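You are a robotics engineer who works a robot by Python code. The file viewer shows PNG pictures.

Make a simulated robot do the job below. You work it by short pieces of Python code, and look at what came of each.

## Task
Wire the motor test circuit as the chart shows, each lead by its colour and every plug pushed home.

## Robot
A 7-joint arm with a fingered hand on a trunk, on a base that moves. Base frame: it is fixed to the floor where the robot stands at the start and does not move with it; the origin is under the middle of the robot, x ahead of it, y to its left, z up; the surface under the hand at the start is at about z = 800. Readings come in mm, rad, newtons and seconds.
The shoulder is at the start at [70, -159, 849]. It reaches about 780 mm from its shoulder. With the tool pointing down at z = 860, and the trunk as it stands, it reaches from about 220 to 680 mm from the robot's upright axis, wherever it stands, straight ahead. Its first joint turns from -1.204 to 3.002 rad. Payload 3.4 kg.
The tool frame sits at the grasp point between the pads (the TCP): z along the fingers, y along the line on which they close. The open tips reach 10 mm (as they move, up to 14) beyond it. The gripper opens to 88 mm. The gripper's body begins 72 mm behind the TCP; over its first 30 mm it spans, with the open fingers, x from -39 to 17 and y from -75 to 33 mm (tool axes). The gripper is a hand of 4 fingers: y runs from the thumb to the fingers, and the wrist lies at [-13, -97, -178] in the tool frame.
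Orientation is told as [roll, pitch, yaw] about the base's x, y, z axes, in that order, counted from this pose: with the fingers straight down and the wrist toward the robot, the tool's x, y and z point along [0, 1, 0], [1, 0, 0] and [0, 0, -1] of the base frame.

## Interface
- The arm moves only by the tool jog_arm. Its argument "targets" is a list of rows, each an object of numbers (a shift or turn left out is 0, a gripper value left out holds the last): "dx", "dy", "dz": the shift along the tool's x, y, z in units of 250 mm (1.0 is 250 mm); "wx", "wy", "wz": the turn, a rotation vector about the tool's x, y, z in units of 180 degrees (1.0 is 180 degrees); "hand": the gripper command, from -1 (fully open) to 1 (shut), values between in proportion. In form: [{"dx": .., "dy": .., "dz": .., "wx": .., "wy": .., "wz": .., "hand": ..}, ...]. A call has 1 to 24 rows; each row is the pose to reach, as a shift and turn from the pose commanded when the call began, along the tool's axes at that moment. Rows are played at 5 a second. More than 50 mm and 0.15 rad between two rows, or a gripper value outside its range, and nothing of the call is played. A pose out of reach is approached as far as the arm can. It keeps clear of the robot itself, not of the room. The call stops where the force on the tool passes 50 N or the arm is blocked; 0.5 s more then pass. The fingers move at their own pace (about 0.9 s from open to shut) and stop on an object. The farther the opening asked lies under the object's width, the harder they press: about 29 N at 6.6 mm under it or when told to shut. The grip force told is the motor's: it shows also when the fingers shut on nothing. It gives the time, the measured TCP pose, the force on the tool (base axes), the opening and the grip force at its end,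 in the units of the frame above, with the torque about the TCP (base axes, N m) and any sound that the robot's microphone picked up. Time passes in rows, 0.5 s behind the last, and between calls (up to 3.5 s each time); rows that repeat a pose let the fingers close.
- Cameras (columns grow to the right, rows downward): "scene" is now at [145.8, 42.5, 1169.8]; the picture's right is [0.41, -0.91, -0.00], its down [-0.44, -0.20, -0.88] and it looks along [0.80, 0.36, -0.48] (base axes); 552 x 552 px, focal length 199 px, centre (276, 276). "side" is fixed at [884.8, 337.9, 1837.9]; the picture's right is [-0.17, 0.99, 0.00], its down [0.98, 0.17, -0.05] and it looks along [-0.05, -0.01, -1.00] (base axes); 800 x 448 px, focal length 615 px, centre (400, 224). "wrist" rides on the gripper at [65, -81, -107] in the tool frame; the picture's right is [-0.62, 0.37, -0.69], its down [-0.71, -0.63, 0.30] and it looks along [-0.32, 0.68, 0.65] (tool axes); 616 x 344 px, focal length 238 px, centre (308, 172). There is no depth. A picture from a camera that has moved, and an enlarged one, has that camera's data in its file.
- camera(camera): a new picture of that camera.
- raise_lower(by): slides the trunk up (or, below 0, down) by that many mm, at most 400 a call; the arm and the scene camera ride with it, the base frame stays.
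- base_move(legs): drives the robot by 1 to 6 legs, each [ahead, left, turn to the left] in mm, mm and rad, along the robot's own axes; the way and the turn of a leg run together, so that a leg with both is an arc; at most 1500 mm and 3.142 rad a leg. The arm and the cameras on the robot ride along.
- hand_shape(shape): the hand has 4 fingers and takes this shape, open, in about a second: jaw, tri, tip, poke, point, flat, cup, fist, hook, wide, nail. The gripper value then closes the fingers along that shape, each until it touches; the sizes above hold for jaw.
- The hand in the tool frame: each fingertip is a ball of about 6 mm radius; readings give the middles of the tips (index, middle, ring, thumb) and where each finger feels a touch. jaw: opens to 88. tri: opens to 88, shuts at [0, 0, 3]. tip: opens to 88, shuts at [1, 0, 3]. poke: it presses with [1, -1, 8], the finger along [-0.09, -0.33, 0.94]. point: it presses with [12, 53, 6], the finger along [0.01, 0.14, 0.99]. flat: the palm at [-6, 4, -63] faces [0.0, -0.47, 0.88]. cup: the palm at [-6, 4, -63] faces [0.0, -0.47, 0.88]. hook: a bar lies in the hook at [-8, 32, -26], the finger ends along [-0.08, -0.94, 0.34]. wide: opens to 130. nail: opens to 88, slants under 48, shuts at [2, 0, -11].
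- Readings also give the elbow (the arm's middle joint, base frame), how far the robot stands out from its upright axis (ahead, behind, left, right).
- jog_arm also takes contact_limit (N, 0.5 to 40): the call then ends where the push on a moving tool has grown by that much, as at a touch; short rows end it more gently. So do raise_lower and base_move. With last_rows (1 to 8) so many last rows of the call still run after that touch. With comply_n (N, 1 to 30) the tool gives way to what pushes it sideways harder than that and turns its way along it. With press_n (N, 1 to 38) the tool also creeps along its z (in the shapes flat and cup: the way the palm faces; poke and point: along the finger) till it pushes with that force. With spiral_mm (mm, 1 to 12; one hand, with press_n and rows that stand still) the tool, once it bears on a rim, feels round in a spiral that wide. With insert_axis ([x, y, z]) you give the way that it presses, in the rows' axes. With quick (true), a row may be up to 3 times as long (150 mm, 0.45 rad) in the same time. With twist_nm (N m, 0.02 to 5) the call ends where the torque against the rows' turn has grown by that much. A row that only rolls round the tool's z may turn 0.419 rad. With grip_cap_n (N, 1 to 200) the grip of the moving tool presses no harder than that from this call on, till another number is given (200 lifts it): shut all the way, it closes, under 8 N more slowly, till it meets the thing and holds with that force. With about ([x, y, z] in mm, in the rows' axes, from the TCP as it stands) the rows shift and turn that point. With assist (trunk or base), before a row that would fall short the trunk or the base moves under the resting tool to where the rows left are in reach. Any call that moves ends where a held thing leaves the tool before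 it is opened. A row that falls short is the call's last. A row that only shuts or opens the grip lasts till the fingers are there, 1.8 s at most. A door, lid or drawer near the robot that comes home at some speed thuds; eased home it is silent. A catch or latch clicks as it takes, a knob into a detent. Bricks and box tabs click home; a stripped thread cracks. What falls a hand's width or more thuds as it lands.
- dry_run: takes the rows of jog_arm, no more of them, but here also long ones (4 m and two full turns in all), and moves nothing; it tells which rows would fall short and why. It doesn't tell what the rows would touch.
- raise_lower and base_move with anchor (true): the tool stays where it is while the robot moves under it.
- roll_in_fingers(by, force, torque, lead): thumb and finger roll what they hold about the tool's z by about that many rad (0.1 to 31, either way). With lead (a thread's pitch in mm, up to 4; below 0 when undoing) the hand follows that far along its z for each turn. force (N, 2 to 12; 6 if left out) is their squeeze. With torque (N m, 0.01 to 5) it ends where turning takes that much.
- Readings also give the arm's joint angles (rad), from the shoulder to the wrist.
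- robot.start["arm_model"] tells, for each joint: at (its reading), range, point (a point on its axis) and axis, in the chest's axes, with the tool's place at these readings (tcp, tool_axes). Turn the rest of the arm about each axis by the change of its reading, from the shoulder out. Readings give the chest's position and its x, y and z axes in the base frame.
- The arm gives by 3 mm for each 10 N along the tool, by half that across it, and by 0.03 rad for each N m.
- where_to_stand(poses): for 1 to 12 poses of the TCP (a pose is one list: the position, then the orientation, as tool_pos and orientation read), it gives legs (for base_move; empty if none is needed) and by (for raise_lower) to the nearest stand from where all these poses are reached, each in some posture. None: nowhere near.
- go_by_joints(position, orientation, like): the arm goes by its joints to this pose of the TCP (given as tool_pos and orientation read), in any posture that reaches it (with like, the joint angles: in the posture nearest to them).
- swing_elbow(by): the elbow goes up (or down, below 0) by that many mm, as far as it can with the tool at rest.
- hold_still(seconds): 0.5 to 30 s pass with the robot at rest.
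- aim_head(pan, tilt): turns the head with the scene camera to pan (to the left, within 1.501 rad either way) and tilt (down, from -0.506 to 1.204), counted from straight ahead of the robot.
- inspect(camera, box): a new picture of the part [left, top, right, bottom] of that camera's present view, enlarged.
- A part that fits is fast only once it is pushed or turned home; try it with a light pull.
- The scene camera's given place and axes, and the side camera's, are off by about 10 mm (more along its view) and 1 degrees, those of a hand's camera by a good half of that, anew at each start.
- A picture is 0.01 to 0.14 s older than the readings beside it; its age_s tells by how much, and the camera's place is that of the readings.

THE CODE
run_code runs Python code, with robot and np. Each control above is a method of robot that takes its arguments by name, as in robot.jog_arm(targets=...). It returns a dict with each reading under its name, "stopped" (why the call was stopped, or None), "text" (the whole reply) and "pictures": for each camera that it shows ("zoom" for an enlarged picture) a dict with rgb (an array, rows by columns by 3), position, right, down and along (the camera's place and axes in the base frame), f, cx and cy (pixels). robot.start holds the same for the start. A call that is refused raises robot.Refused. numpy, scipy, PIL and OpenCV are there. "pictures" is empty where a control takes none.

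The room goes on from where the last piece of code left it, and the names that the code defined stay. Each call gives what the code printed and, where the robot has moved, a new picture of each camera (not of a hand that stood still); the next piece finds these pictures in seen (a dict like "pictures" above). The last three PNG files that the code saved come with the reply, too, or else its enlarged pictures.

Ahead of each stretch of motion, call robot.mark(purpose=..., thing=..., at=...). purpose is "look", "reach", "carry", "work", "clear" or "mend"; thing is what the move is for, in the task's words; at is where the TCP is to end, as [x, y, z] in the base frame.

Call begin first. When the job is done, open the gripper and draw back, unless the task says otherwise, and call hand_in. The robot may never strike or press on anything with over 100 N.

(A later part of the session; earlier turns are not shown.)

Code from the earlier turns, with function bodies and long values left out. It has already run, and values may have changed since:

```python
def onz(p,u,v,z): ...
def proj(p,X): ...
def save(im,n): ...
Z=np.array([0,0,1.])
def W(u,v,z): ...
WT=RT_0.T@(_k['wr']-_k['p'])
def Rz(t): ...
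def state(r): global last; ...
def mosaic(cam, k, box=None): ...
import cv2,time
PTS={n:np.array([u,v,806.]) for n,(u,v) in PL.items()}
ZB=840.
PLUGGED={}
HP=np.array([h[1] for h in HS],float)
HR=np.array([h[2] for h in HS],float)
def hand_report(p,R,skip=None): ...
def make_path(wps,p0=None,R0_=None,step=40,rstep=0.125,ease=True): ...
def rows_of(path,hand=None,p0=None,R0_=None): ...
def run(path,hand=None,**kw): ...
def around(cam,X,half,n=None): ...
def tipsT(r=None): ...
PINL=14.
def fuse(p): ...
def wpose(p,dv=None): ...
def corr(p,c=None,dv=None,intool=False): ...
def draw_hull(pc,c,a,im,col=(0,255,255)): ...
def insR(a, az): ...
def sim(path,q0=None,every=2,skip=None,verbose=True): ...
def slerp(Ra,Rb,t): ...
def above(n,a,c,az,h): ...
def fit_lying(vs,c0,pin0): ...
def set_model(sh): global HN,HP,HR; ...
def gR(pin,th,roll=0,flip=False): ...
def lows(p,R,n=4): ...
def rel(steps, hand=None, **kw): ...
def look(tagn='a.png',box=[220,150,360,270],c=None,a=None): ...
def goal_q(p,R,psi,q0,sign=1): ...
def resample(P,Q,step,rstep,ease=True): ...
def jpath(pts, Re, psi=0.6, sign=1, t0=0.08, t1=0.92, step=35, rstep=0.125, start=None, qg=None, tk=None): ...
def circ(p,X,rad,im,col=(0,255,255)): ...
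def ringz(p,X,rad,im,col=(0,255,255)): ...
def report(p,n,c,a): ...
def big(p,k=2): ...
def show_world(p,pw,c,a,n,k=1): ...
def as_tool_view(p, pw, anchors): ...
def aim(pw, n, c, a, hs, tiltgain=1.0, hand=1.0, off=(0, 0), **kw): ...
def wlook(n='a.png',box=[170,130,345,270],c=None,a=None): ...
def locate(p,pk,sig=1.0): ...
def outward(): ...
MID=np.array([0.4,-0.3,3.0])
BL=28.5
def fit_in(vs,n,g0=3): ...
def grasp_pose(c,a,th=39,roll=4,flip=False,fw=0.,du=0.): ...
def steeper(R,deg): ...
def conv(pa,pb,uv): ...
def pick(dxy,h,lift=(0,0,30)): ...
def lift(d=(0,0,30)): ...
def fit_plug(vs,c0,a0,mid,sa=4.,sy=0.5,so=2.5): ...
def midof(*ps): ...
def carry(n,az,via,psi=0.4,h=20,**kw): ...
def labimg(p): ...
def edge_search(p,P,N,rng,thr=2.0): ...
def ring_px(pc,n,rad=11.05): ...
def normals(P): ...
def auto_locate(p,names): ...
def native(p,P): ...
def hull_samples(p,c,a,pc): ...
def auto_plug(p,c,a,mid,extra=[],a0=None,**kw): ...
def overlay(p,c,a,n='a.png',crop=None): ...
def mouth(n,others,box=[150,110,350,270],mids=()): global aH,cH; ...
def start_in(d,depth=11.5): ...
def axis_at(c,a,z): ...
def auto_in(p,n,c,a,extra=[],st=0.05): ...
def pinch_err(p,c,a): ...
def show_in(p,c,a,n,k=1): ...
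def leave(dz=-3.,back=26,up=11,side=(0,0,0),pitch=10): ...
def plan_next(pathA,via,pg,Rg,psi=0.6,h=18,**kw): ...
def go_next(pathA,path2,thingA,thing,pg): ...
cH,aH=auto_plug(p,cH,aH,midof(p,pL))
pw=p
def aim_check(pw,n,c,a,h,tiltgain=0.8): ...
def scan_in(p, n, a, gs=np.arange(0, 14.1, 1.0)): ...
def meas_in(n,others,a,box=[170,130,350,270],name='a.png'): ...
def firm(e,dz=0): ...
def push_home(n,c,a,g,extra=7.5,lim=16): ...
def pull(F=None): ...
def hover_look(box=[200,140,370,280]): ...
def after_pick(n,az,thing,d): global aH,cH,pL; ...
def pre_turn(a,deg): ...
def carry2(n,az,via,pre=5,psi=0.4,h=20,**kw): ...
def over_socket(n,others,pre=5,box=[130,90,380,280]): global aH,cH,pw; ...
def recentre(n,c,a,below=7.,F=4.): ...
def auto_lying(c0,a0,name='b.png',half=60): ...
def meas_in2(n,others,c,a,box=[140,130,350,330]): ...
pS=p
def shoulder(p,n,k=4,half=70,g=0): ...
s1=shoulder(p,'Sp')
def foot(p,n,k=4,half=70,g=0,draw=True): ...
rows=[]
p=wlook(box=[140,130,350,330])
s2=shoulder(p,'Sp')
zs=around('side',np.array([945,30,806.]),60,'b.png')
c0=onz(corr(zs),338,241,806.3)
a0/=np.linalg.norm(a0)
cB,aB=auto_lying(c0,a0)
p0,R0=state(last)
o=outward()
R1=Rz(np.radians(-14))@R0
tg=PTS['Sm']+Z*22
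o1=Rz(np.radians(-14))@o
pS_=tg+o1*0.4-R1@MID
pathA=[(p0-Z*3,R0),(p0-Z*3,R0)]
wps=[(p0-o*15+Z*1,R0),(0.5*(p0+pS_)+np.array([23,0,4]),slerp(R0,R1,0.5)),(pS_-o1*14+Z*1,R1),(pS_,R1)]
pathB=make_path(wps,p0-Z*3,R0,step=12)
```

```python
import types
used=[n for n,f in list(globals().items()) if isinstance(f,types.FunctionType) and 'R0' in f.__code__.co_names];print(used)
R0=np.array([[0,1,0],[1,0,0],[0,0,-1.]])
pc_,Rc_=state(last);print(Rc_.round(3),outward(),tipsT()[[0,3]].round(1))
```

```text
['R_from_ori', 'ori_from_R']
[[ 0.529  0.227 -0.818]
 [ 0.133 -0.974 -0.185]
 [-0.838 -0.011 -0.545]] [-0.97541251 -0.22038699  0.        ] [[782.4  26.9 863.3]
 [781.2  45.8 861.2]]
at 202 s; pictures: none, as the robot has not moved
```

```python
def sidestep(n,yaw=0.,zt=22.,back=15,mid=23,dz=-3.):
    pa,Ra=state(last);oa=outward();Rb_=Rz(np.radians(yaw))@Ra;ob=Rz(np.radians(yaw))@oa
    pb=PTS[n]+Z*zt+ob*0.4-Rb_@MID
    wps=[(pa-oa*back+Z*0.5,Ra),(0.5*(pa+pb)+np.array([mid,0,4]),slerp(Ra,Rb_,0.5)),(pb-ob*back+Z*1,Rb_),(pb,Rb_)]
    return [(pa+Z*dz,Ra),(pa+Z*dz,Ra)],make_path(wps,pa+Z*dz,Ra,step=12)
def tipclear(path,names):
    for pp,RR in path:
        P=HP@RR.T+pp;print(pp.round(0),[round(float((np.linalg.norm(np.c_[P[:,:2]-PTS[n][:2],np.maximum(0,P[:,2]-ZB-36)],axis=1)-6.2-HR).min()),1) for n in names],[round(float(np.linalg.norm((pp+RR@np.array([0,y,3]))[:2]-PTS[n][:2])-12.2),1) for n in names for y in(15.5,-15.5)])
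pathA,pathB=sidestep('Sm',yaw=-14)
sim(pathA+pathB,verbose=False);tipclear(pathB,['Sp','Sm'])
```

```text
n 12 min arm 106 env 91 low 8 lim 0.43 | max err 0.0 dq 0.04 end [ 1.86  0.96  0.17  1.58  2.09  1.55 -1.14] psi 0.49 arm 120 env 91 DIP low 10 mid2
[788.  38. 864.] [13.3, 20.5] [2.8, 4.8, 23.4, 52.8]
[798.  39. 867.] [20.0, 27.7] [8.7, 8.9, 28.0, 55.0]
[803.  31. 868.] [21.3, 25.4] [17.6, 6.8, 23.4, 48.3]
[806.  21. 869.] [19.5, 22.0] [26.2, 6.7, 17.4, 39.8]
[806.  10. 869.] [19.8, 20.1] [34.9, 10.5, 12.8, 31.2]
[805.   0. 868.] [21.3, 19.5] [43.1, 16.0, 9.7, 22.3]
[802. -10. 867.] [24.0, 20.8] [50.9, 22.2, 9.7, 13.4]
[793. -13. 865.] [20.1, 17.3] [52.5, 22.2, 6.3, 5.5]
[787. -13. 865.] [15.6, 13.1] [51.8, 20.8, 3.9, 3.1]
[783. -13. 865.] [13.8, 10.2] [51.6, 20.6, 3.6, 3.0]
at 202 s; pictures: none, as the robot has not moved
```

```python
robot.mark(purpose='mend',thing='blue plug in motor sense minus, left slightly proud',at=list(W(*pathB[-1][0])))
r=run(pathA+pathB,hand=0.58,contact_limit=8)
p=wlook(box=[150,110,350,290]);auto_locate(p,['Sm','Vp']);cI,aI,g=auto_in(p,'Sm',PTS['Sm']+Z*(0.7+BL/2),-Z);e=pinch_err(p,cI,aI);show_in(p,cI,aI,'a.png')
s0=shoulder(p,'Sm');save(np.hstack([foot(p,'Sm'),s0]),'b.png')
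```

```text
t 206.7 stopped None | p [784.4 -13.7 867.4] F [-0.1  1.   0.2] open 17.3 grip 0.1 | q [ 1.87  0.96  0.18  1.58  2.09  1.56 -1.13] psi 0.50 armclr 121 chest z 1213
view fix [-0.03  0.01 -0.01] [-0.46  0.61  0.58] inliers 46 of 96
Sm gap 0.36 axis [-0.016 -0.012 -1.   ] rms 0.52
pinch [782.5 -12.6 865.5] plug axis - pinch [-0.51  0.28  0.  ] outward 0.51 y -0.27 below shoulder 4.0
at 207 s; pictures: scene, wrist, side, a.png, b.png
```

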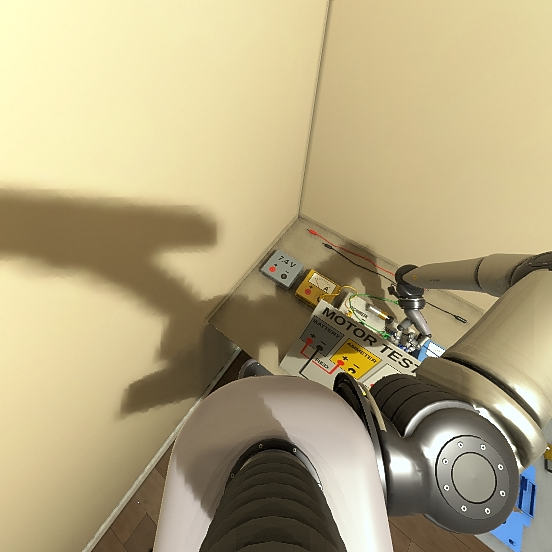

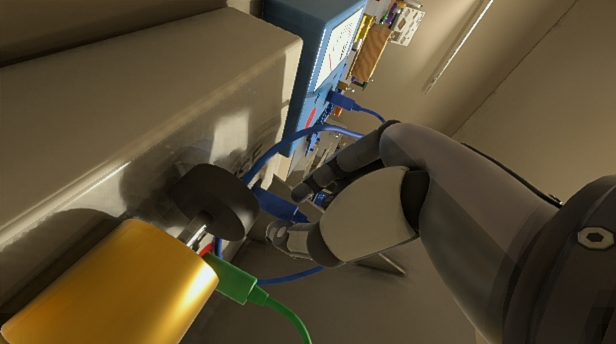

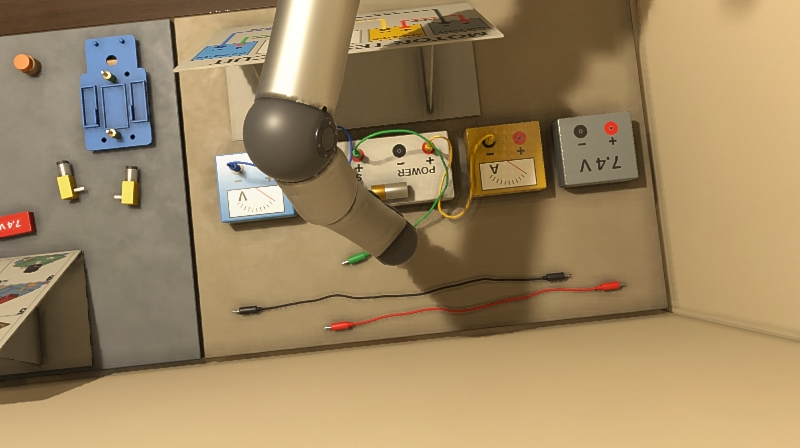

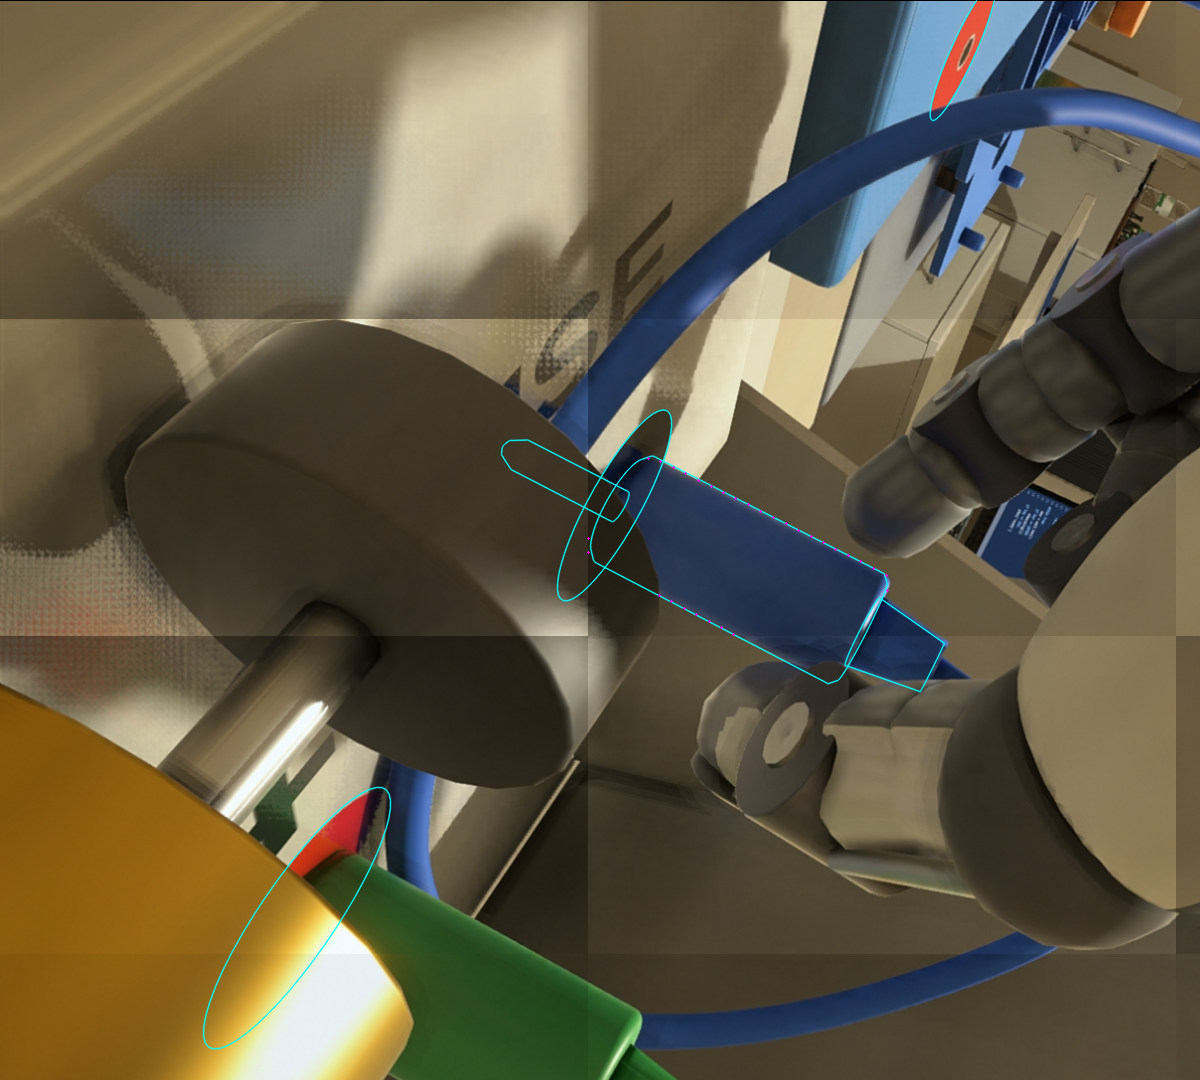

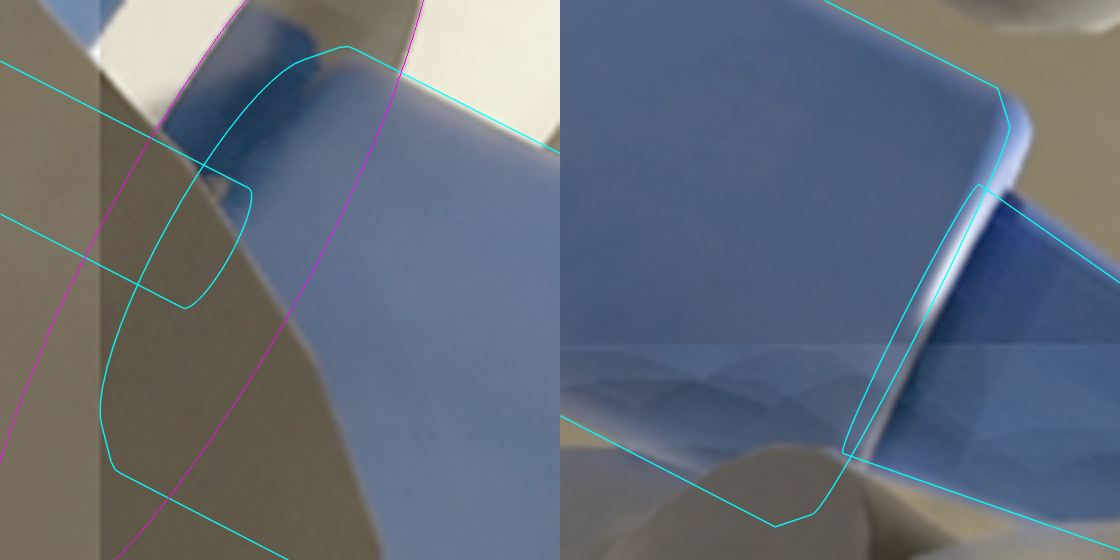

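```python
r=firm(np.array([-0.9,0.1,0]),-2.5)
r=rel([(0,0,-z) for z in (1.5,3,4.5,6,7.5,9,9,9)],hand=1,contact_limit=14)
p=wlook(box=[150,110,350,290]);auto_locate(p,['Vp','Sm']);s1=shoulder(p,'Sm');save(np.hstack([s0,s1]),'a.png')
```

```text
t 208.3 stopped None | p [782.5 -13.5 865.1] F [-0.2  0.1  0.3] open 12.4 grip 12.1 | q [ 1.86  0.96  0.18  1.58  2.09  1.55 -1.13] psi 0.49 armclr 120 chest z 1213
    mean force : [-0.43, -0.01, 0.32]
    touch : [[1.4, 4.4, 1.7], None, None, [0.9, -5.9, 0.9]]
   tips [1.0, 8.8, 1.9] [-0.1, -11.6, 1.8] [[781.3, -22.3, 863.2], [781.2, -1.9, 864.3]]
t 210.2 stopped None | p [782.  -14.2 859.3] F [-0.4 -1.2 11.6] open 12.2 grip 11.8 | q [ 1.82  0.95  0.2   1.55  2.1   1.54 -1.14] psi 0.48 armclr 119 chest z 1214
    mean force : [0.17, -0.48, 11.95]
    touch : [[0.7, 7.0, 2.4], None, None, [-1.7, -5.7, 1.1]]
   tips [1.0, 8.8, 1.9] [-3.4, -10.2, 1.1] [[780.8, -23.0, 857.4], [779.4, -3.9, 861.6]]
view fix [-0.06  0.    0.01] [0.35 0.08 0.36] inliers 48 of 96
at 210 s; pictures: scene, wrist, side, a.png
```

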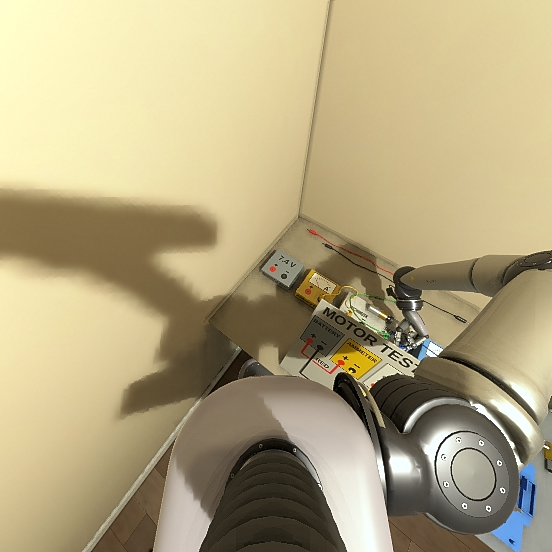

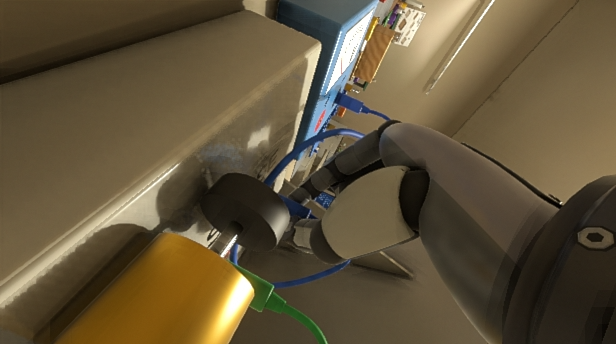

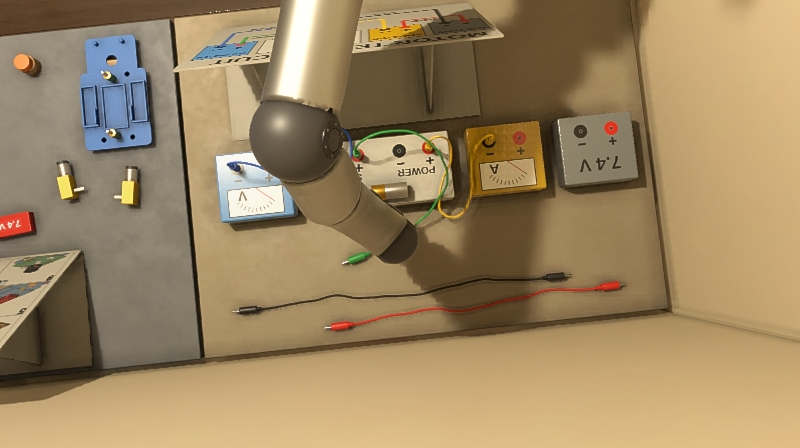

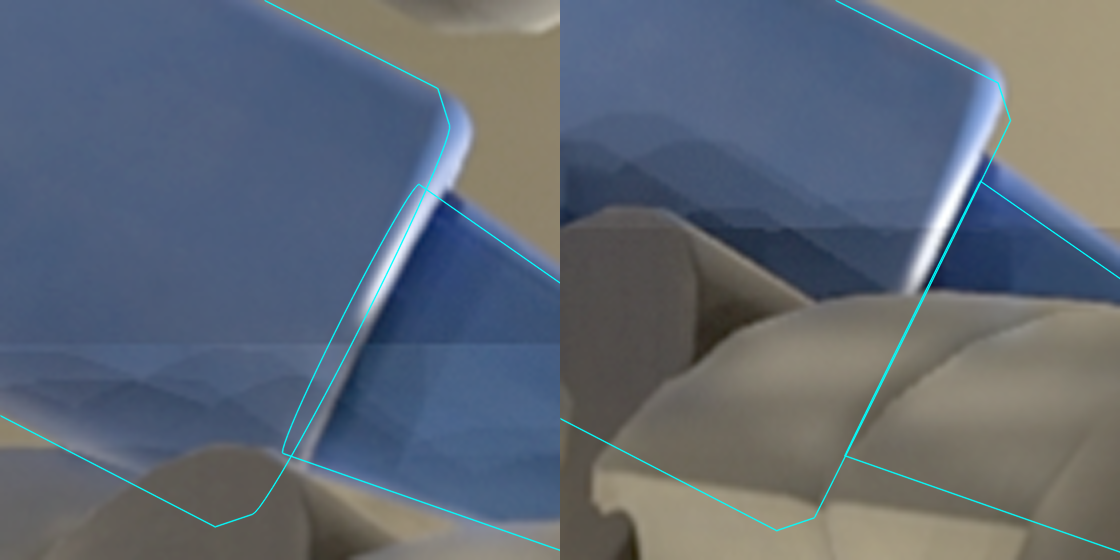

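```python
pg,Rg=grasp_pose(cB,aB,39,4,True);print(pg,hand_report(pg,Rg),pg+Rg@WT)
pathA,p1,R1=leave(dz=6.5,up=16)
pathA[2]=(pathA[2][0]+Z*4.5,pathA[2][1]);pathA[3]=(pathA[3][0]+Z*5,pathA[3][1])
for psi in(0.3,0.6):
    path2=plan_next(pathA,[np.array([855,-12,912.]),np.array([928,6,895.])],pg,Rg,psi=psi,t0=0.1,t1=0.85)
    sim(pathA+path2,every=2,verbose=psi==0.6)
```

```text
[946.5829545   16.16484635 808.4642435 ] (np.float64(53.70065202051785), 'wrist', np.float64(5.346362431150055), 'DIP') [1000.29934798  156.1747271   945.17836026]
n 23 min arm 49 env 41 low 10 lim 0.42 | max err 0.1 dq 0.12 end [1.62 0.55 0.14 1.09 2.34 1.32 0.66] psi 0.19 arm 49 env 53 wrist low 23 DIP
0 [782. -14. 866.] [ 1.85  0.96  0.18  1.57  2.09  1.56 -1.14] psi 0.49 arm 121 env 89 DIP low 10 mid2 lim 0.45 err 0.0 dq 0.00
2 [786. -14. 867.] [ 1.87  0.96  0.17  1.58  2.08  1.55 -1.12] psi 0.50 arm 122 env 93 DIP low 13 thIP lim 0.46 err 0.0 dq 0.02
4 [808. -15. 875.] [ 2.01  0.99  0.11  1.64  2.01  1.51 -1.03] psi 0.55 arm 118 env 113 DIP low 21 thIP lim 0.50 err 0.1 dq 0.08
6 [834. -14. 904.] [ 2.12  0.97  0.08  1.61  2.02  1.58 -0.97] psi 0.57 arm 97 env 101 wrist low 40 thIP lim 0.43 err 0.1 dq 0.09
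8 [853. -12. 912.] [ 2.15  0.93  0.05  1.61  2.04  1.57 -0.72] psi 0.55 arm 92 env 84 cam low 46 thIP lim 0.44 err 0.1 dq 0.12
10 [871. -10. 911.] [ 2.14  0.88  0.05  1.59  2.06  1.53 -0.48] psi 0.50 arm 87 env 68 cam low 49 thIP lim 0.47 err 0.1 dq 0.12
12 [890.  -5. 908.] [ 2.1   0.82  0.05  1.55  2.09  1.5  -0.24] psi 0.46 arm 79 env 54 cam low 58 thIP lim 0.51 err 0.1 dq 0.12
14 [908.  -1. 904.] [ 2.04  0.76  0.06  1.49  2.13  1.46 -0.01] psi 0.41 arm 71 env 45 cam low 66 ring2 lim 0.55 err 0.1 dq 0.12
16 [923.   4. 898.] [1.99 0.7  0.07 1.43 2.18 1.42 0.23] psi 0.36 arm 64 env 43 cam low 63 ring lim 0.58 err 0.1 dq 0.12
18 [932.   8. 889.] [1.92 0.65 0.07 1.38 2.22 1.38 0.47] psi 0.30 arm 61 env 50 cam low 53 ring lim 0.63 err 0.1 dq 0.12
20 [942.  12. 865.] [1.79 0.59 0.09 1.25 2.29 1.33 0.7 ] psi 0.24 arm 54 env 58 wrist low 42 PIP lim 0.57 err 0.1 dq 0.11
22 [947.  16. 826.] [1.62 0.56 0.15 1.09 2.32 1.32 0.67] psi 0.20 arm 49 env 53 wrist low 23 DIP lim 0.54 err 0.0 dq 0.05
n 23 min arm 49 env 43 low 10 lim 0.43 | max err 0.1 dq 0.12 end [1.62 0.56 0.15 1.09 2.32 1.32 0.67] psi 0.20 arm 49 env 53 wrist low 23 DIP
at 210 s; pictures: none, as the robot has not moved
```

```python
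r=go_next(pathA,path2,'blue plug in motor sense minus','green lead, right plug',pg)
p=hover_look(box=[200,140,370,280])
z=around('side',np.array([830,70,850.]),130,'b.png')
z2=around('scene',np.array([830,110,860.]),60,'c.png')
```

```text
t 211.8 stopped None | p [806.9 -12.9 872.2] F [ 0.3 -0.2  0.7] open 17.3 grip 0.1 | q [ 2.    0.99  0.12  1.64  2.01  1.5  -1.02] psi 0.55 armclr 119 chest z 1215
every row is in reach
fingertips at the last pose, as now bent (base frame): [[898.0, 260.0, 822.0], [894.0, 297.0, 854.0], [890.0, 312.0, 850.0], [924.0, 277.0, 825.0]]
t 215.9 stopped None | p [947.8  17.2 828. ] F [ 0.4 -0.5  0. ] open 18.5 grip 0.1 | q [1.63 0.57 0.16 1.11 2.3  1.32 0.69] psi 0.22 armclr 49 chest z 1214
pinch - plug [ 1.4  1.1 19.4] tips [ 1.5  1.3 19. ]
at 216 s; pictures: scene, wrist, side, a.png, b.png, c.png
```

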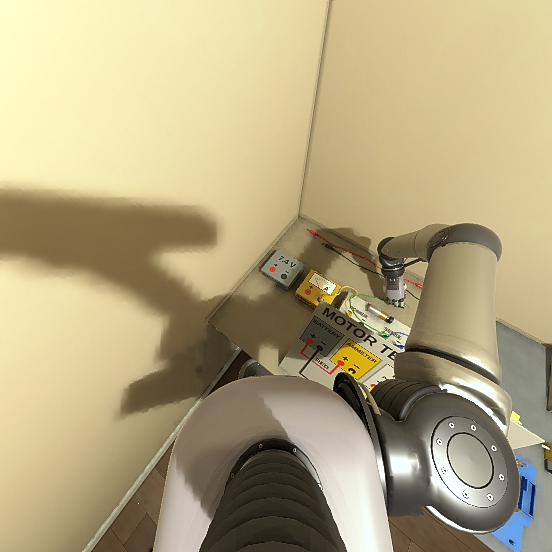

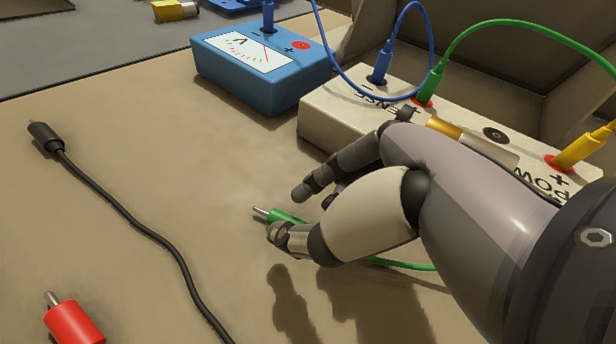

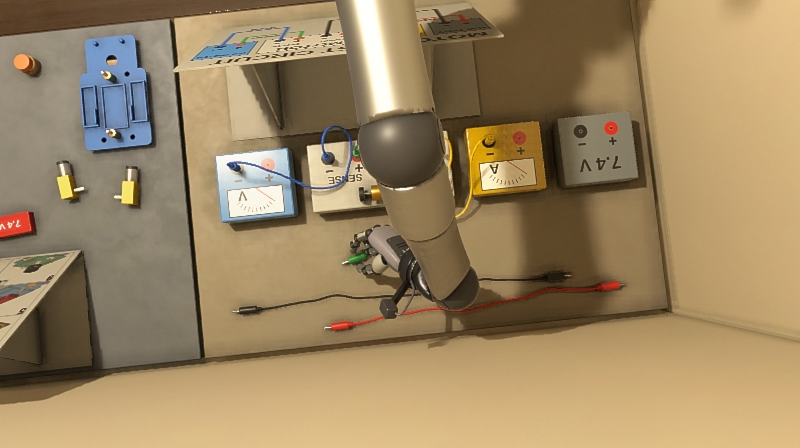

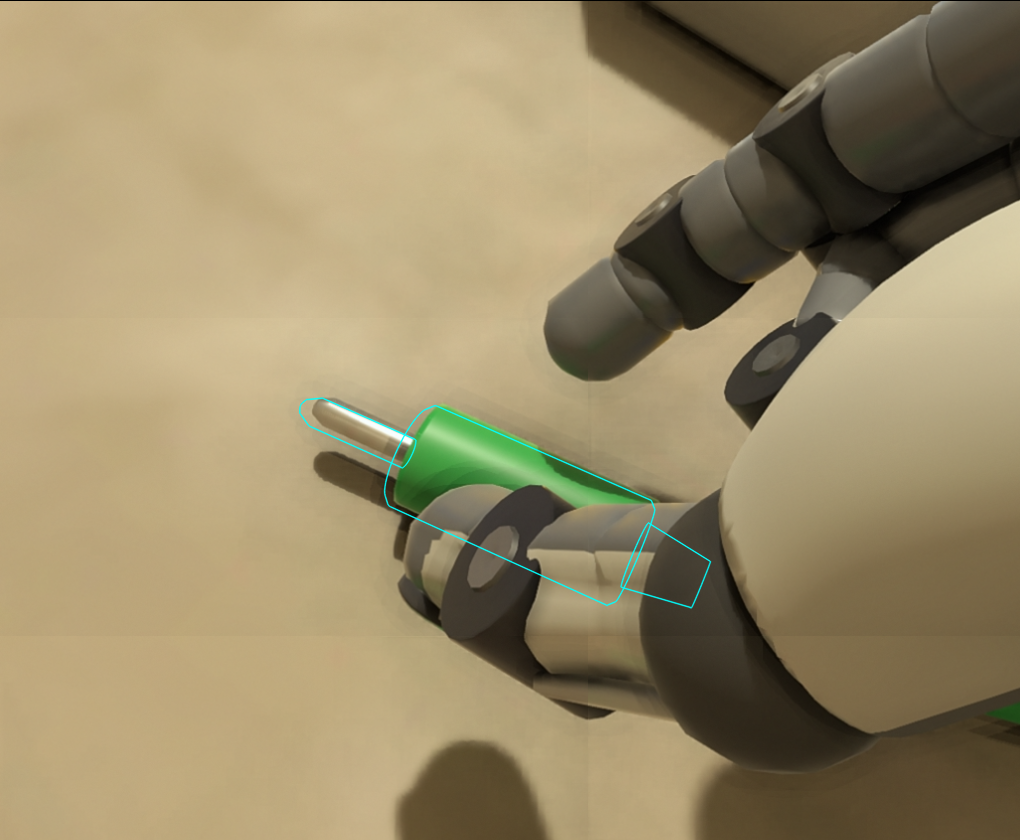

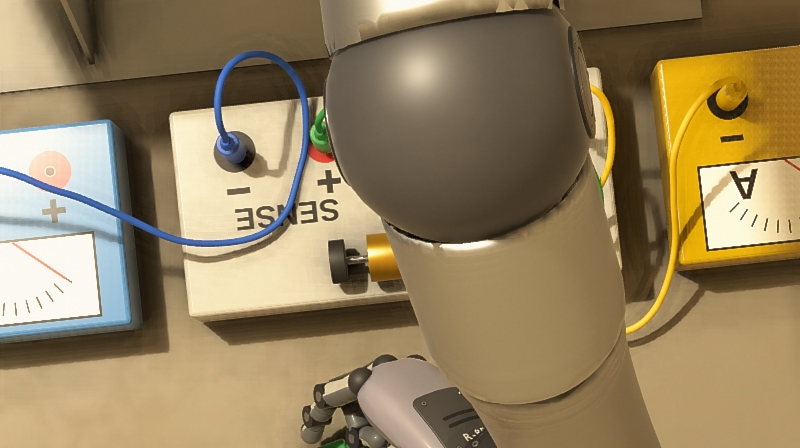

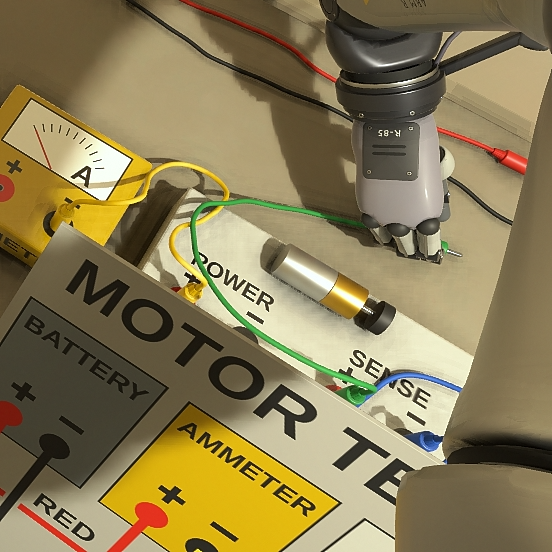

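```python
pk=dict(b=[(439,405),(418,433),(403,463),(394,498),(520,439),(620,485)],p=[(312,410),(326,397),(375,419),(365,446)])
c_,a_=fit_lying([(p,pk)],cB,aB);pt,Rt=wpose(p);m=pt+Rt@MID;dd=c_-m;print(dd)
robot.mark(purpose='reach',thing='green lead, right plug',at=list(W(*pg)))
ok=pick((dd[0]*0.8,dd[1]*0.8),-dd[2]-0.5);print(ok)
if ok: after_pick('Vp',30,'green lead, right plug to voltmeter plus',(-3,0,30))
```

```text
lying [947.   15.1 806.4] [ 0.241 -0.97   0.   ] rms 0.91 [ 0. -0.  0.]
[ -1.9825501   -0.11738376 -19.33259988]
t 217.8 stopped stopped in row 7: the force on the tool changed by as much as was asked; the commanded pose now lies on the row's line, as far along as the tool got | p [947.9  17.3 810.6] F [-0.2 -0.4  1.2] open 18.6 grip 0.0 | q [1.57 0.56 0.18 1.05 2.31 1.31 0.67] psi 0.21 armclr 50 chest z 1214
    touch : [[-4.8, 16.0, 8.6], None, None, None]
    stopped in row 7 : the force on the tool changed by as much as was asked; the commanded pose now lies on the row's line, as far along as the tool got
   tips [0.4, 15.1, 4.2] [-0.7, -16.2, 2.4] [[934.4, 10.6, 806.5], [964.0, 20.6, 809.5]]
t 219.7 stopped None | p [946.2  16.2 810.8] F [-0.8  1.5  2.3] open 6.6 grip 5.3 | q [1.56 0.56 0.19 1.04 2.31 1.31 0.67] psi 0.21 armclr 50 chest z 1214
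    mean force : [-0.32, -0.26, 2.83]
    touch : [[1.1, 6.0, 7.0], None, None, [-0.6, -7.3, 2.5]]
   tips [1.0, 8.4, 4.7] [0.5, -12.1, 1.7] [[939.3, 10.5, 807.2], [958.3, 18.0, 810.7]]
True
t 221.3 stopped None | p [945.2  15.3 839.3] F [-0.5  0.4 -0.3] open 7.4 grip 2.8 | q [1.69 0.59 0.15 1.18 2.28 1.32 0.71] psi 0.24 armclr 53 chest z 1214
    touch : [[0.5, 4.7, 3.2], None, None, [-0.4, -7.7, 3.6]]
   tips [0.5, 8.9, 2.8] [-0.3, -12.1, 3.1] [[937.3, 11.0, 836.8], [957.5, 16.9, 837.6]]
c [-1.94 -0.4   5.29] a [0.767 0.011 0.641] tip [19.73 -0.09 23.4 ] sd [0.41 0.75 1.07] [1.  0.7] rms 0.92 change 1.7 deg out,y,along [ 3.1  1.2 -0.1]
at 221 s; pictures: scene, wrist, side, a.png
```

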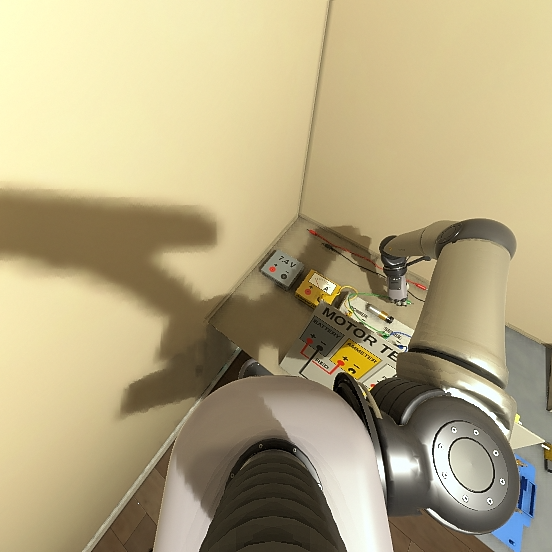

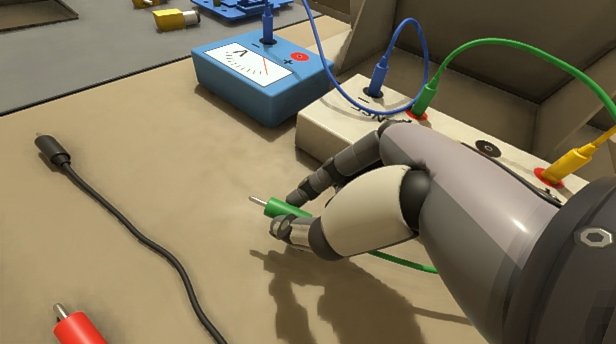

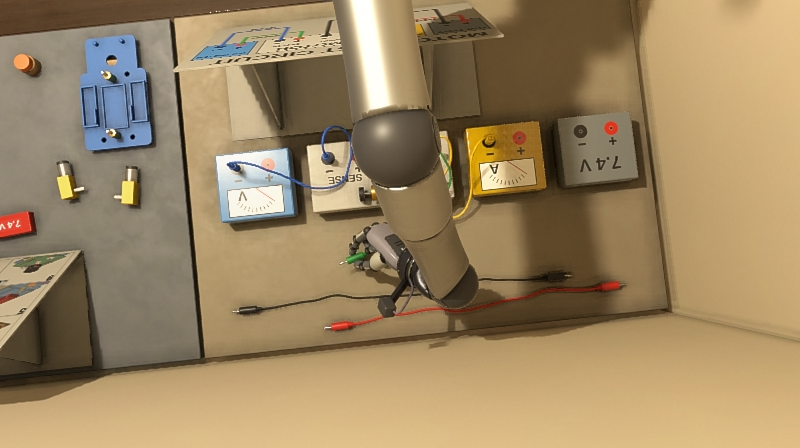

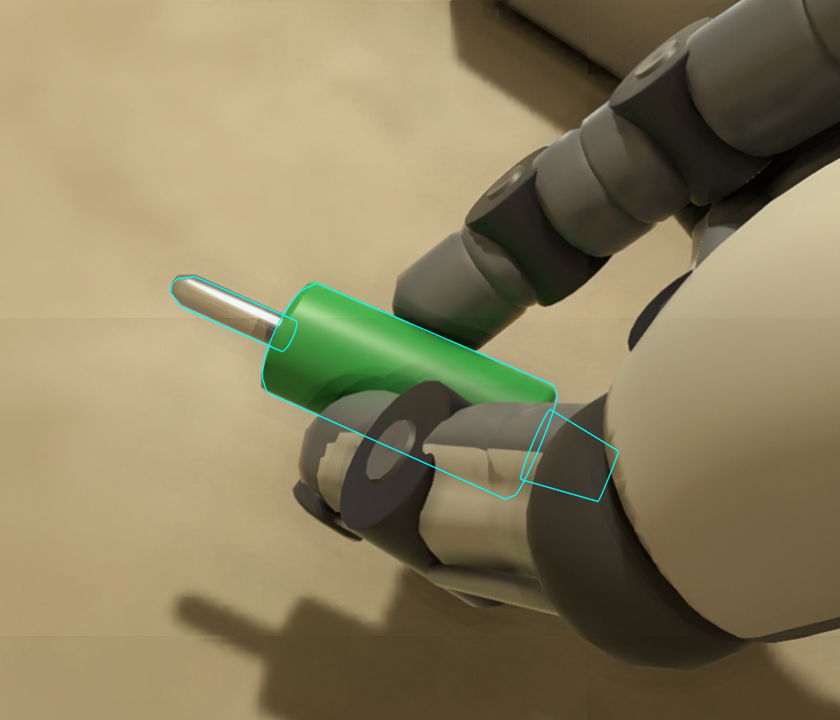

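```python
zs=around('side',np.array([800,-80,870.]),70);pwv=mosaic('wrist',3,[180,0,480,150]);fuse(pwv)
cs=corr(zs);im=zs['rgb'].astype(int);m=(im[...,2]-im[...,0]>70)&(im[...,2]-im[...,1]>45)
pts=[]
for x in range(150,700,22):
    ys=np.nonzero(m[:,x])[0]
    if len(ys): 
        grp=np.split(ys,np.nonzero(np.diff(ys)>1)[0]+1);gq=grp[-1];pts.append((x,gq.mean()))
def bluemask(p):
    im=p['rgb'].astype(int);return (im[...,2]-im[...,0]>35)&(im[...,2]-im[...,1]>28)
views=[pwv,pw,pS];ms=[bluemask(v) for v in views];cs_=[corr(v) for v in views]
out=zs['rgb'].copy()
for x,y in pts:
    cv2.circle(out,(x,int(y)),2,(255,0,0),-1);res=[]
    for v,mm,cc in zip(views,ms,cs_):
        ok_=[]
        for z_ in np.arange(841,945,1.):
            u=proj(cc,onz(cs,x,y,z_)).round().astype(int)
            if 0<=u[0]<mm.shape[1] and 0<=u[1]<mm.shape[0] and mm[u[1],u[0]]: ok_.append(z_)
        res.append([(int(g_[0]),int(g_[-1])) for g_ in np.split(np.array(ok_),np.nonzero(np.diff(ok_)>1)[0]+1) if len(g_)])
    print(x,onz(cs,x,y,885).round(0)[:2],res)
save(out,'a.png');save(pwv['rgb'],'b.png')
```

```text
150 [ 780. -143.] [[(841, 847), (885, 887)], [(843, 847), (905, 913)], []]
172 [ 782. -137.] [[(841, 847), (887, 888)], [(841, 849), (906, 912)], []]
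194 [ 784. -131.] [[(841, 848), (890, 890)], [(841, 851), (854, 854), (907, 912)], []]
216 [ 786. -125.] [[(841, 850), (892, 892)], [(841, 852), (855, 855), (907, 911)], []]
238 [ 788. -119.] [[(841, 851)], [(841, 852), (856, 856), (906, 911)], []]
260 [ 791. -114.] [[(841, 853)], [(841, 846), (848, 852), (904, 911)], []]
282 [ 794. -108.] [[(845, 855)], [(842, 846), (850, 853), (901, 910)], []]
304 [ 797. -102.] [[(849, 856), (899, 900)], [(843, 848), (851, 854), (893, 909)], []]
326 [799. -97.] [[(852, 857), (895, 900)], [(845, 849), (852, 855), (892, 908)], []]
348 [802. -91.] [[(841, 842), (854, 859), (892, 897)], [(841, 842), (846, 850), (854, 856), (891, 908)], []]
370 [805. -85.] [[(841, 846), (857, 860), (888, 893)], [(841, 844), (847, 851), (855, 857), (861, 875), (888, 906)], []]
392 [808. -80.] [[(841, 850), (858, 862), (884, 889)], [(841, 852), (855, 880), (885, 897), (899, 904)], []]
414 [811. -74.] [[(841, 864), (881, 886)], [(841, 853), (856, 891), (897, 902)], []]
436 [814. -68.] [[(841, 865), (877, 883)], [(842, 855), (858, 899)], []]
458 [818. -63.] [[(847, 867), (873, 879)], [(841, 849), (851, 856), (860, 883), (885, 892), (894, 894)], []]
480 [821. -57.] [[(853, 876)], [(841, 850), (852, 857), (861, 879)], []]
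502 [825. -51.] [[(860, 873)], [(844, 859), (861, 875)], []]
524 [828. -46.] [[(864, 873)], [(848, 873)], []]
546 [830. -40.] [[(861, 866), (873, 874)], [(849, 872)], []]
568 [832. -34.] [[(858, 862)], [(851, 873)], []]
590 [833. -28.] [[(856, 860)], [(853, 876)], []]
612 [834. -22.] [[(853, 856)], [(851, 864), (866, 880)], []]
634 [834. -16.] [[(851, 854)], [(850, 865), (868, 884)], []]
656 [834. -10.] [[(849, 852)], [(852, 854), (857, 866), (868, 899)], []]
678 [833.  -4.] [[(847, 850)], [(859, 862), (865, 867), (870, 871), (894, 904)], []]
at 221 s; pictures: a.png, b.png
```

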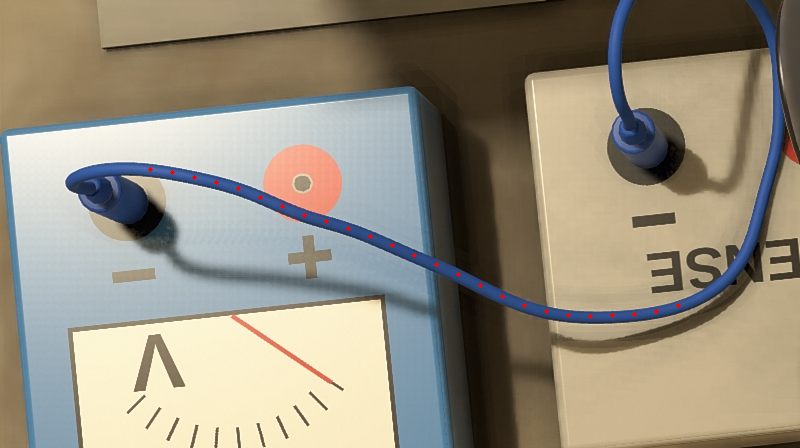

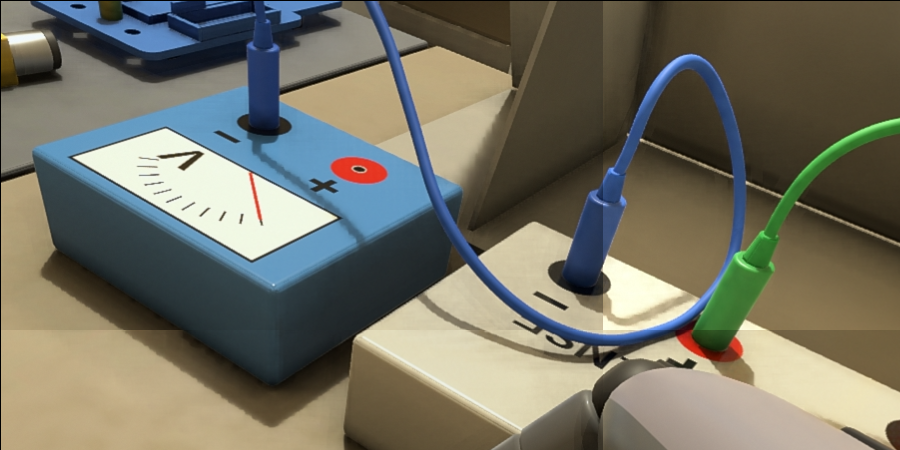

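```python
aP=pre_turn(aH,3);pe,Re=above('Vp',aP,cH,30,20);print(pe)
for psi in(0.3,0.5):
    path=jpath([np.array([925,2,900.]),np.array([875,-50,952.]),np.array([800,-104,960.]),pe+np.array([-4,0,32]),pe],Re,rstep=0.12,psi=psi,t0=0.03,t1=0.75,step=33)
    sim(path,verbose=psi==0.3)
for pp,RR in path[-8:]: print((pp+RR@(cH+aP*(BL/2+PINL))).round(0))
```

```text
[ 786.64276002 -111.62760634  890.5980999 ]
0 [942.  14. 853.] [1.75 0.6  0.13 1.23 2.26 1.33 0.7 ] psi 0.26 arm 55 env 58 cam low 40 PIP lim 0.60 err 0.0 dq 0.00
2 [930.   6. 889.] [1.92 0.66 0.09 1.38 2.2  1.39 0.51] psi 0.32 arm 62 env 53 cam low 51 ring lim 0.62 err 0.1 dq 0.10
4 [919.  -3. 910.] [2.02 0.72 0.06 1.46 2.16 1.46 0.3 ] psi 0.38 arm 65 env 48 cam low 70 ring2 lim 0.55 err 0.1 dq 0.11
6 [907. -16. 927.] [2.12 0.79 0.02 1.52 2.12 1.52 0.07] psi 0.43 arm 68 env 46 cam low 88 ring2 lim 0.48 err 0.1 dq 0.12
8 [894. -31. 941.] [ 2.22  0.86 -0.02  1.55  2.08  1.59 -0.17] psi 0.48 arm 69 env 48 cam low 94 thIP lim 0.42 err 0.1 dq 0.12
10 [881. -45. 950.] [ 2.29  0.92 -0.07  1.57  2.05  1.64 -0.41] psi 0.52 arm 70 env 54 cam low 100 thIP lim 0.37 err 0.1 dq 0.12
12 [866. -58. 954.] [ 2.35  0.99 -0.11  1.58  2.01  1.68 -0.64] psi 0.56 arm 73 env 65 cam low 106 thIP lim 0.32 err 0.1 dq 0.12
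14 [846. -73. 957.] [ 2.44  1.05 -0.19  1.6   1.98  1.71 -0.88] psi 0.59 arm 80 env 83 camcable low 109 thIP lim 0.29 err 0.1 dq 0.12
16 [822. -90. 959.] [ 2.55  1.1  -0.31  1.63  1.95  1.73 -1.11] psi 0.60 arm 92 env 96 wrist low 95 DIP lim 0.28 err 0.1 dq 0.12
18 [ 790. -108.  950.] [ 2.66  1.13 -0.47  1.7   1.92  1.67 -1.26] psi 0.56 arm 116 env 112 DIP low 69 DIP lim 0.31 err 0.1 dq 0.09
20 [ 784. -112.  900.] [ 2.44  1.28 -0.27  1.61  1.82  1.67 -1.21] psi 0.65 arm 122 env 94 DIP low 23 DIP lim 0.34 err 0.0 dq 0.14
21 [ 787. -112.  891.] [ 2.35  1.31 -0.17  1.58  1.79  1.68 -1.21] psi 0.67 arm 120 env 93 DIP low 18 DIP lim 0.33 err 0.0 dq 0.10
n 22 min arm 55 env 46 low 18 lim 0.28 | max err 0.1 dq 0.14 end [ 2.35  1.31 -0.17  1.58  1.79  1.68 -1.21] psi 0.67 arm 120 env 93 DIP low 18 DIP
n 22 min arm 55 env 46 low 18 lim 0.28 | max err 0.1 dq 0.14 end [ 2.35  1.32 -0.16  1.58  1.79  1.68 -1.21] psi 0.68 arm 120 env 93 DIP low 18 DIP
[847. -80. 927.]
[834. -86. 928.]
[820. -93. 929.]
[804. -99. 930.]
[ 785. -108.  920.]
[ 777. -111.  890.]
[ 779. -111.  870.]
[ 781. -111.  861.]
at 221 s; pictures: none, as the robot has not moved
```

```python
t=robot.dry_run(targets=rows_of(path[:24]))['text'];print(t[:60])
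if 'every row is in reach' in t:
    r=run(path,hand=1.0)
    d,ax=over_socket('Vp',['Vm'],pre=3)
```

```text
every row is in reach
fingertips at the last pose, as now be
t 226.4 stopped None | p [ 782.9 -110.5  890.3] F [-0.8  0.   0. ] open 6.6 grip 3.0 | q [ 2.32  1.26 -0.19  1.59  1.85  1.62 -1.22] psi 0.60 armclr 122 chest z 1215
    touch : [[1.0, 4.3, 4.3], None, None, [-0.2, -6.4, 3.3]]
view fix [-0.03  0.01 -0.02] [ 0.16 -0.55 -0.3 ] inliers 80 of 96
c [-1.16 -1.2   4.86] a [0.793 0.027 0.608] tip [21.25 -0.45 22.04] sd [0.3  0.5  0.72] [1.1 0.7] rms 0.42 change 1.1 deg out,y,along [ 2.1  0.8 -0.1]
pin tip - socket [-1.85  1.61 19.01] axis [-0.015 -0.01  -1.   ]
-9 [('DIP', np.float64(12.7)), ('PIP', np.float64(12.7)), ('thIP', np.float64(21.0)), ('mid', np.float64(23.9))]
at 226 s; pictures: scene, wrist, side, a.png
```

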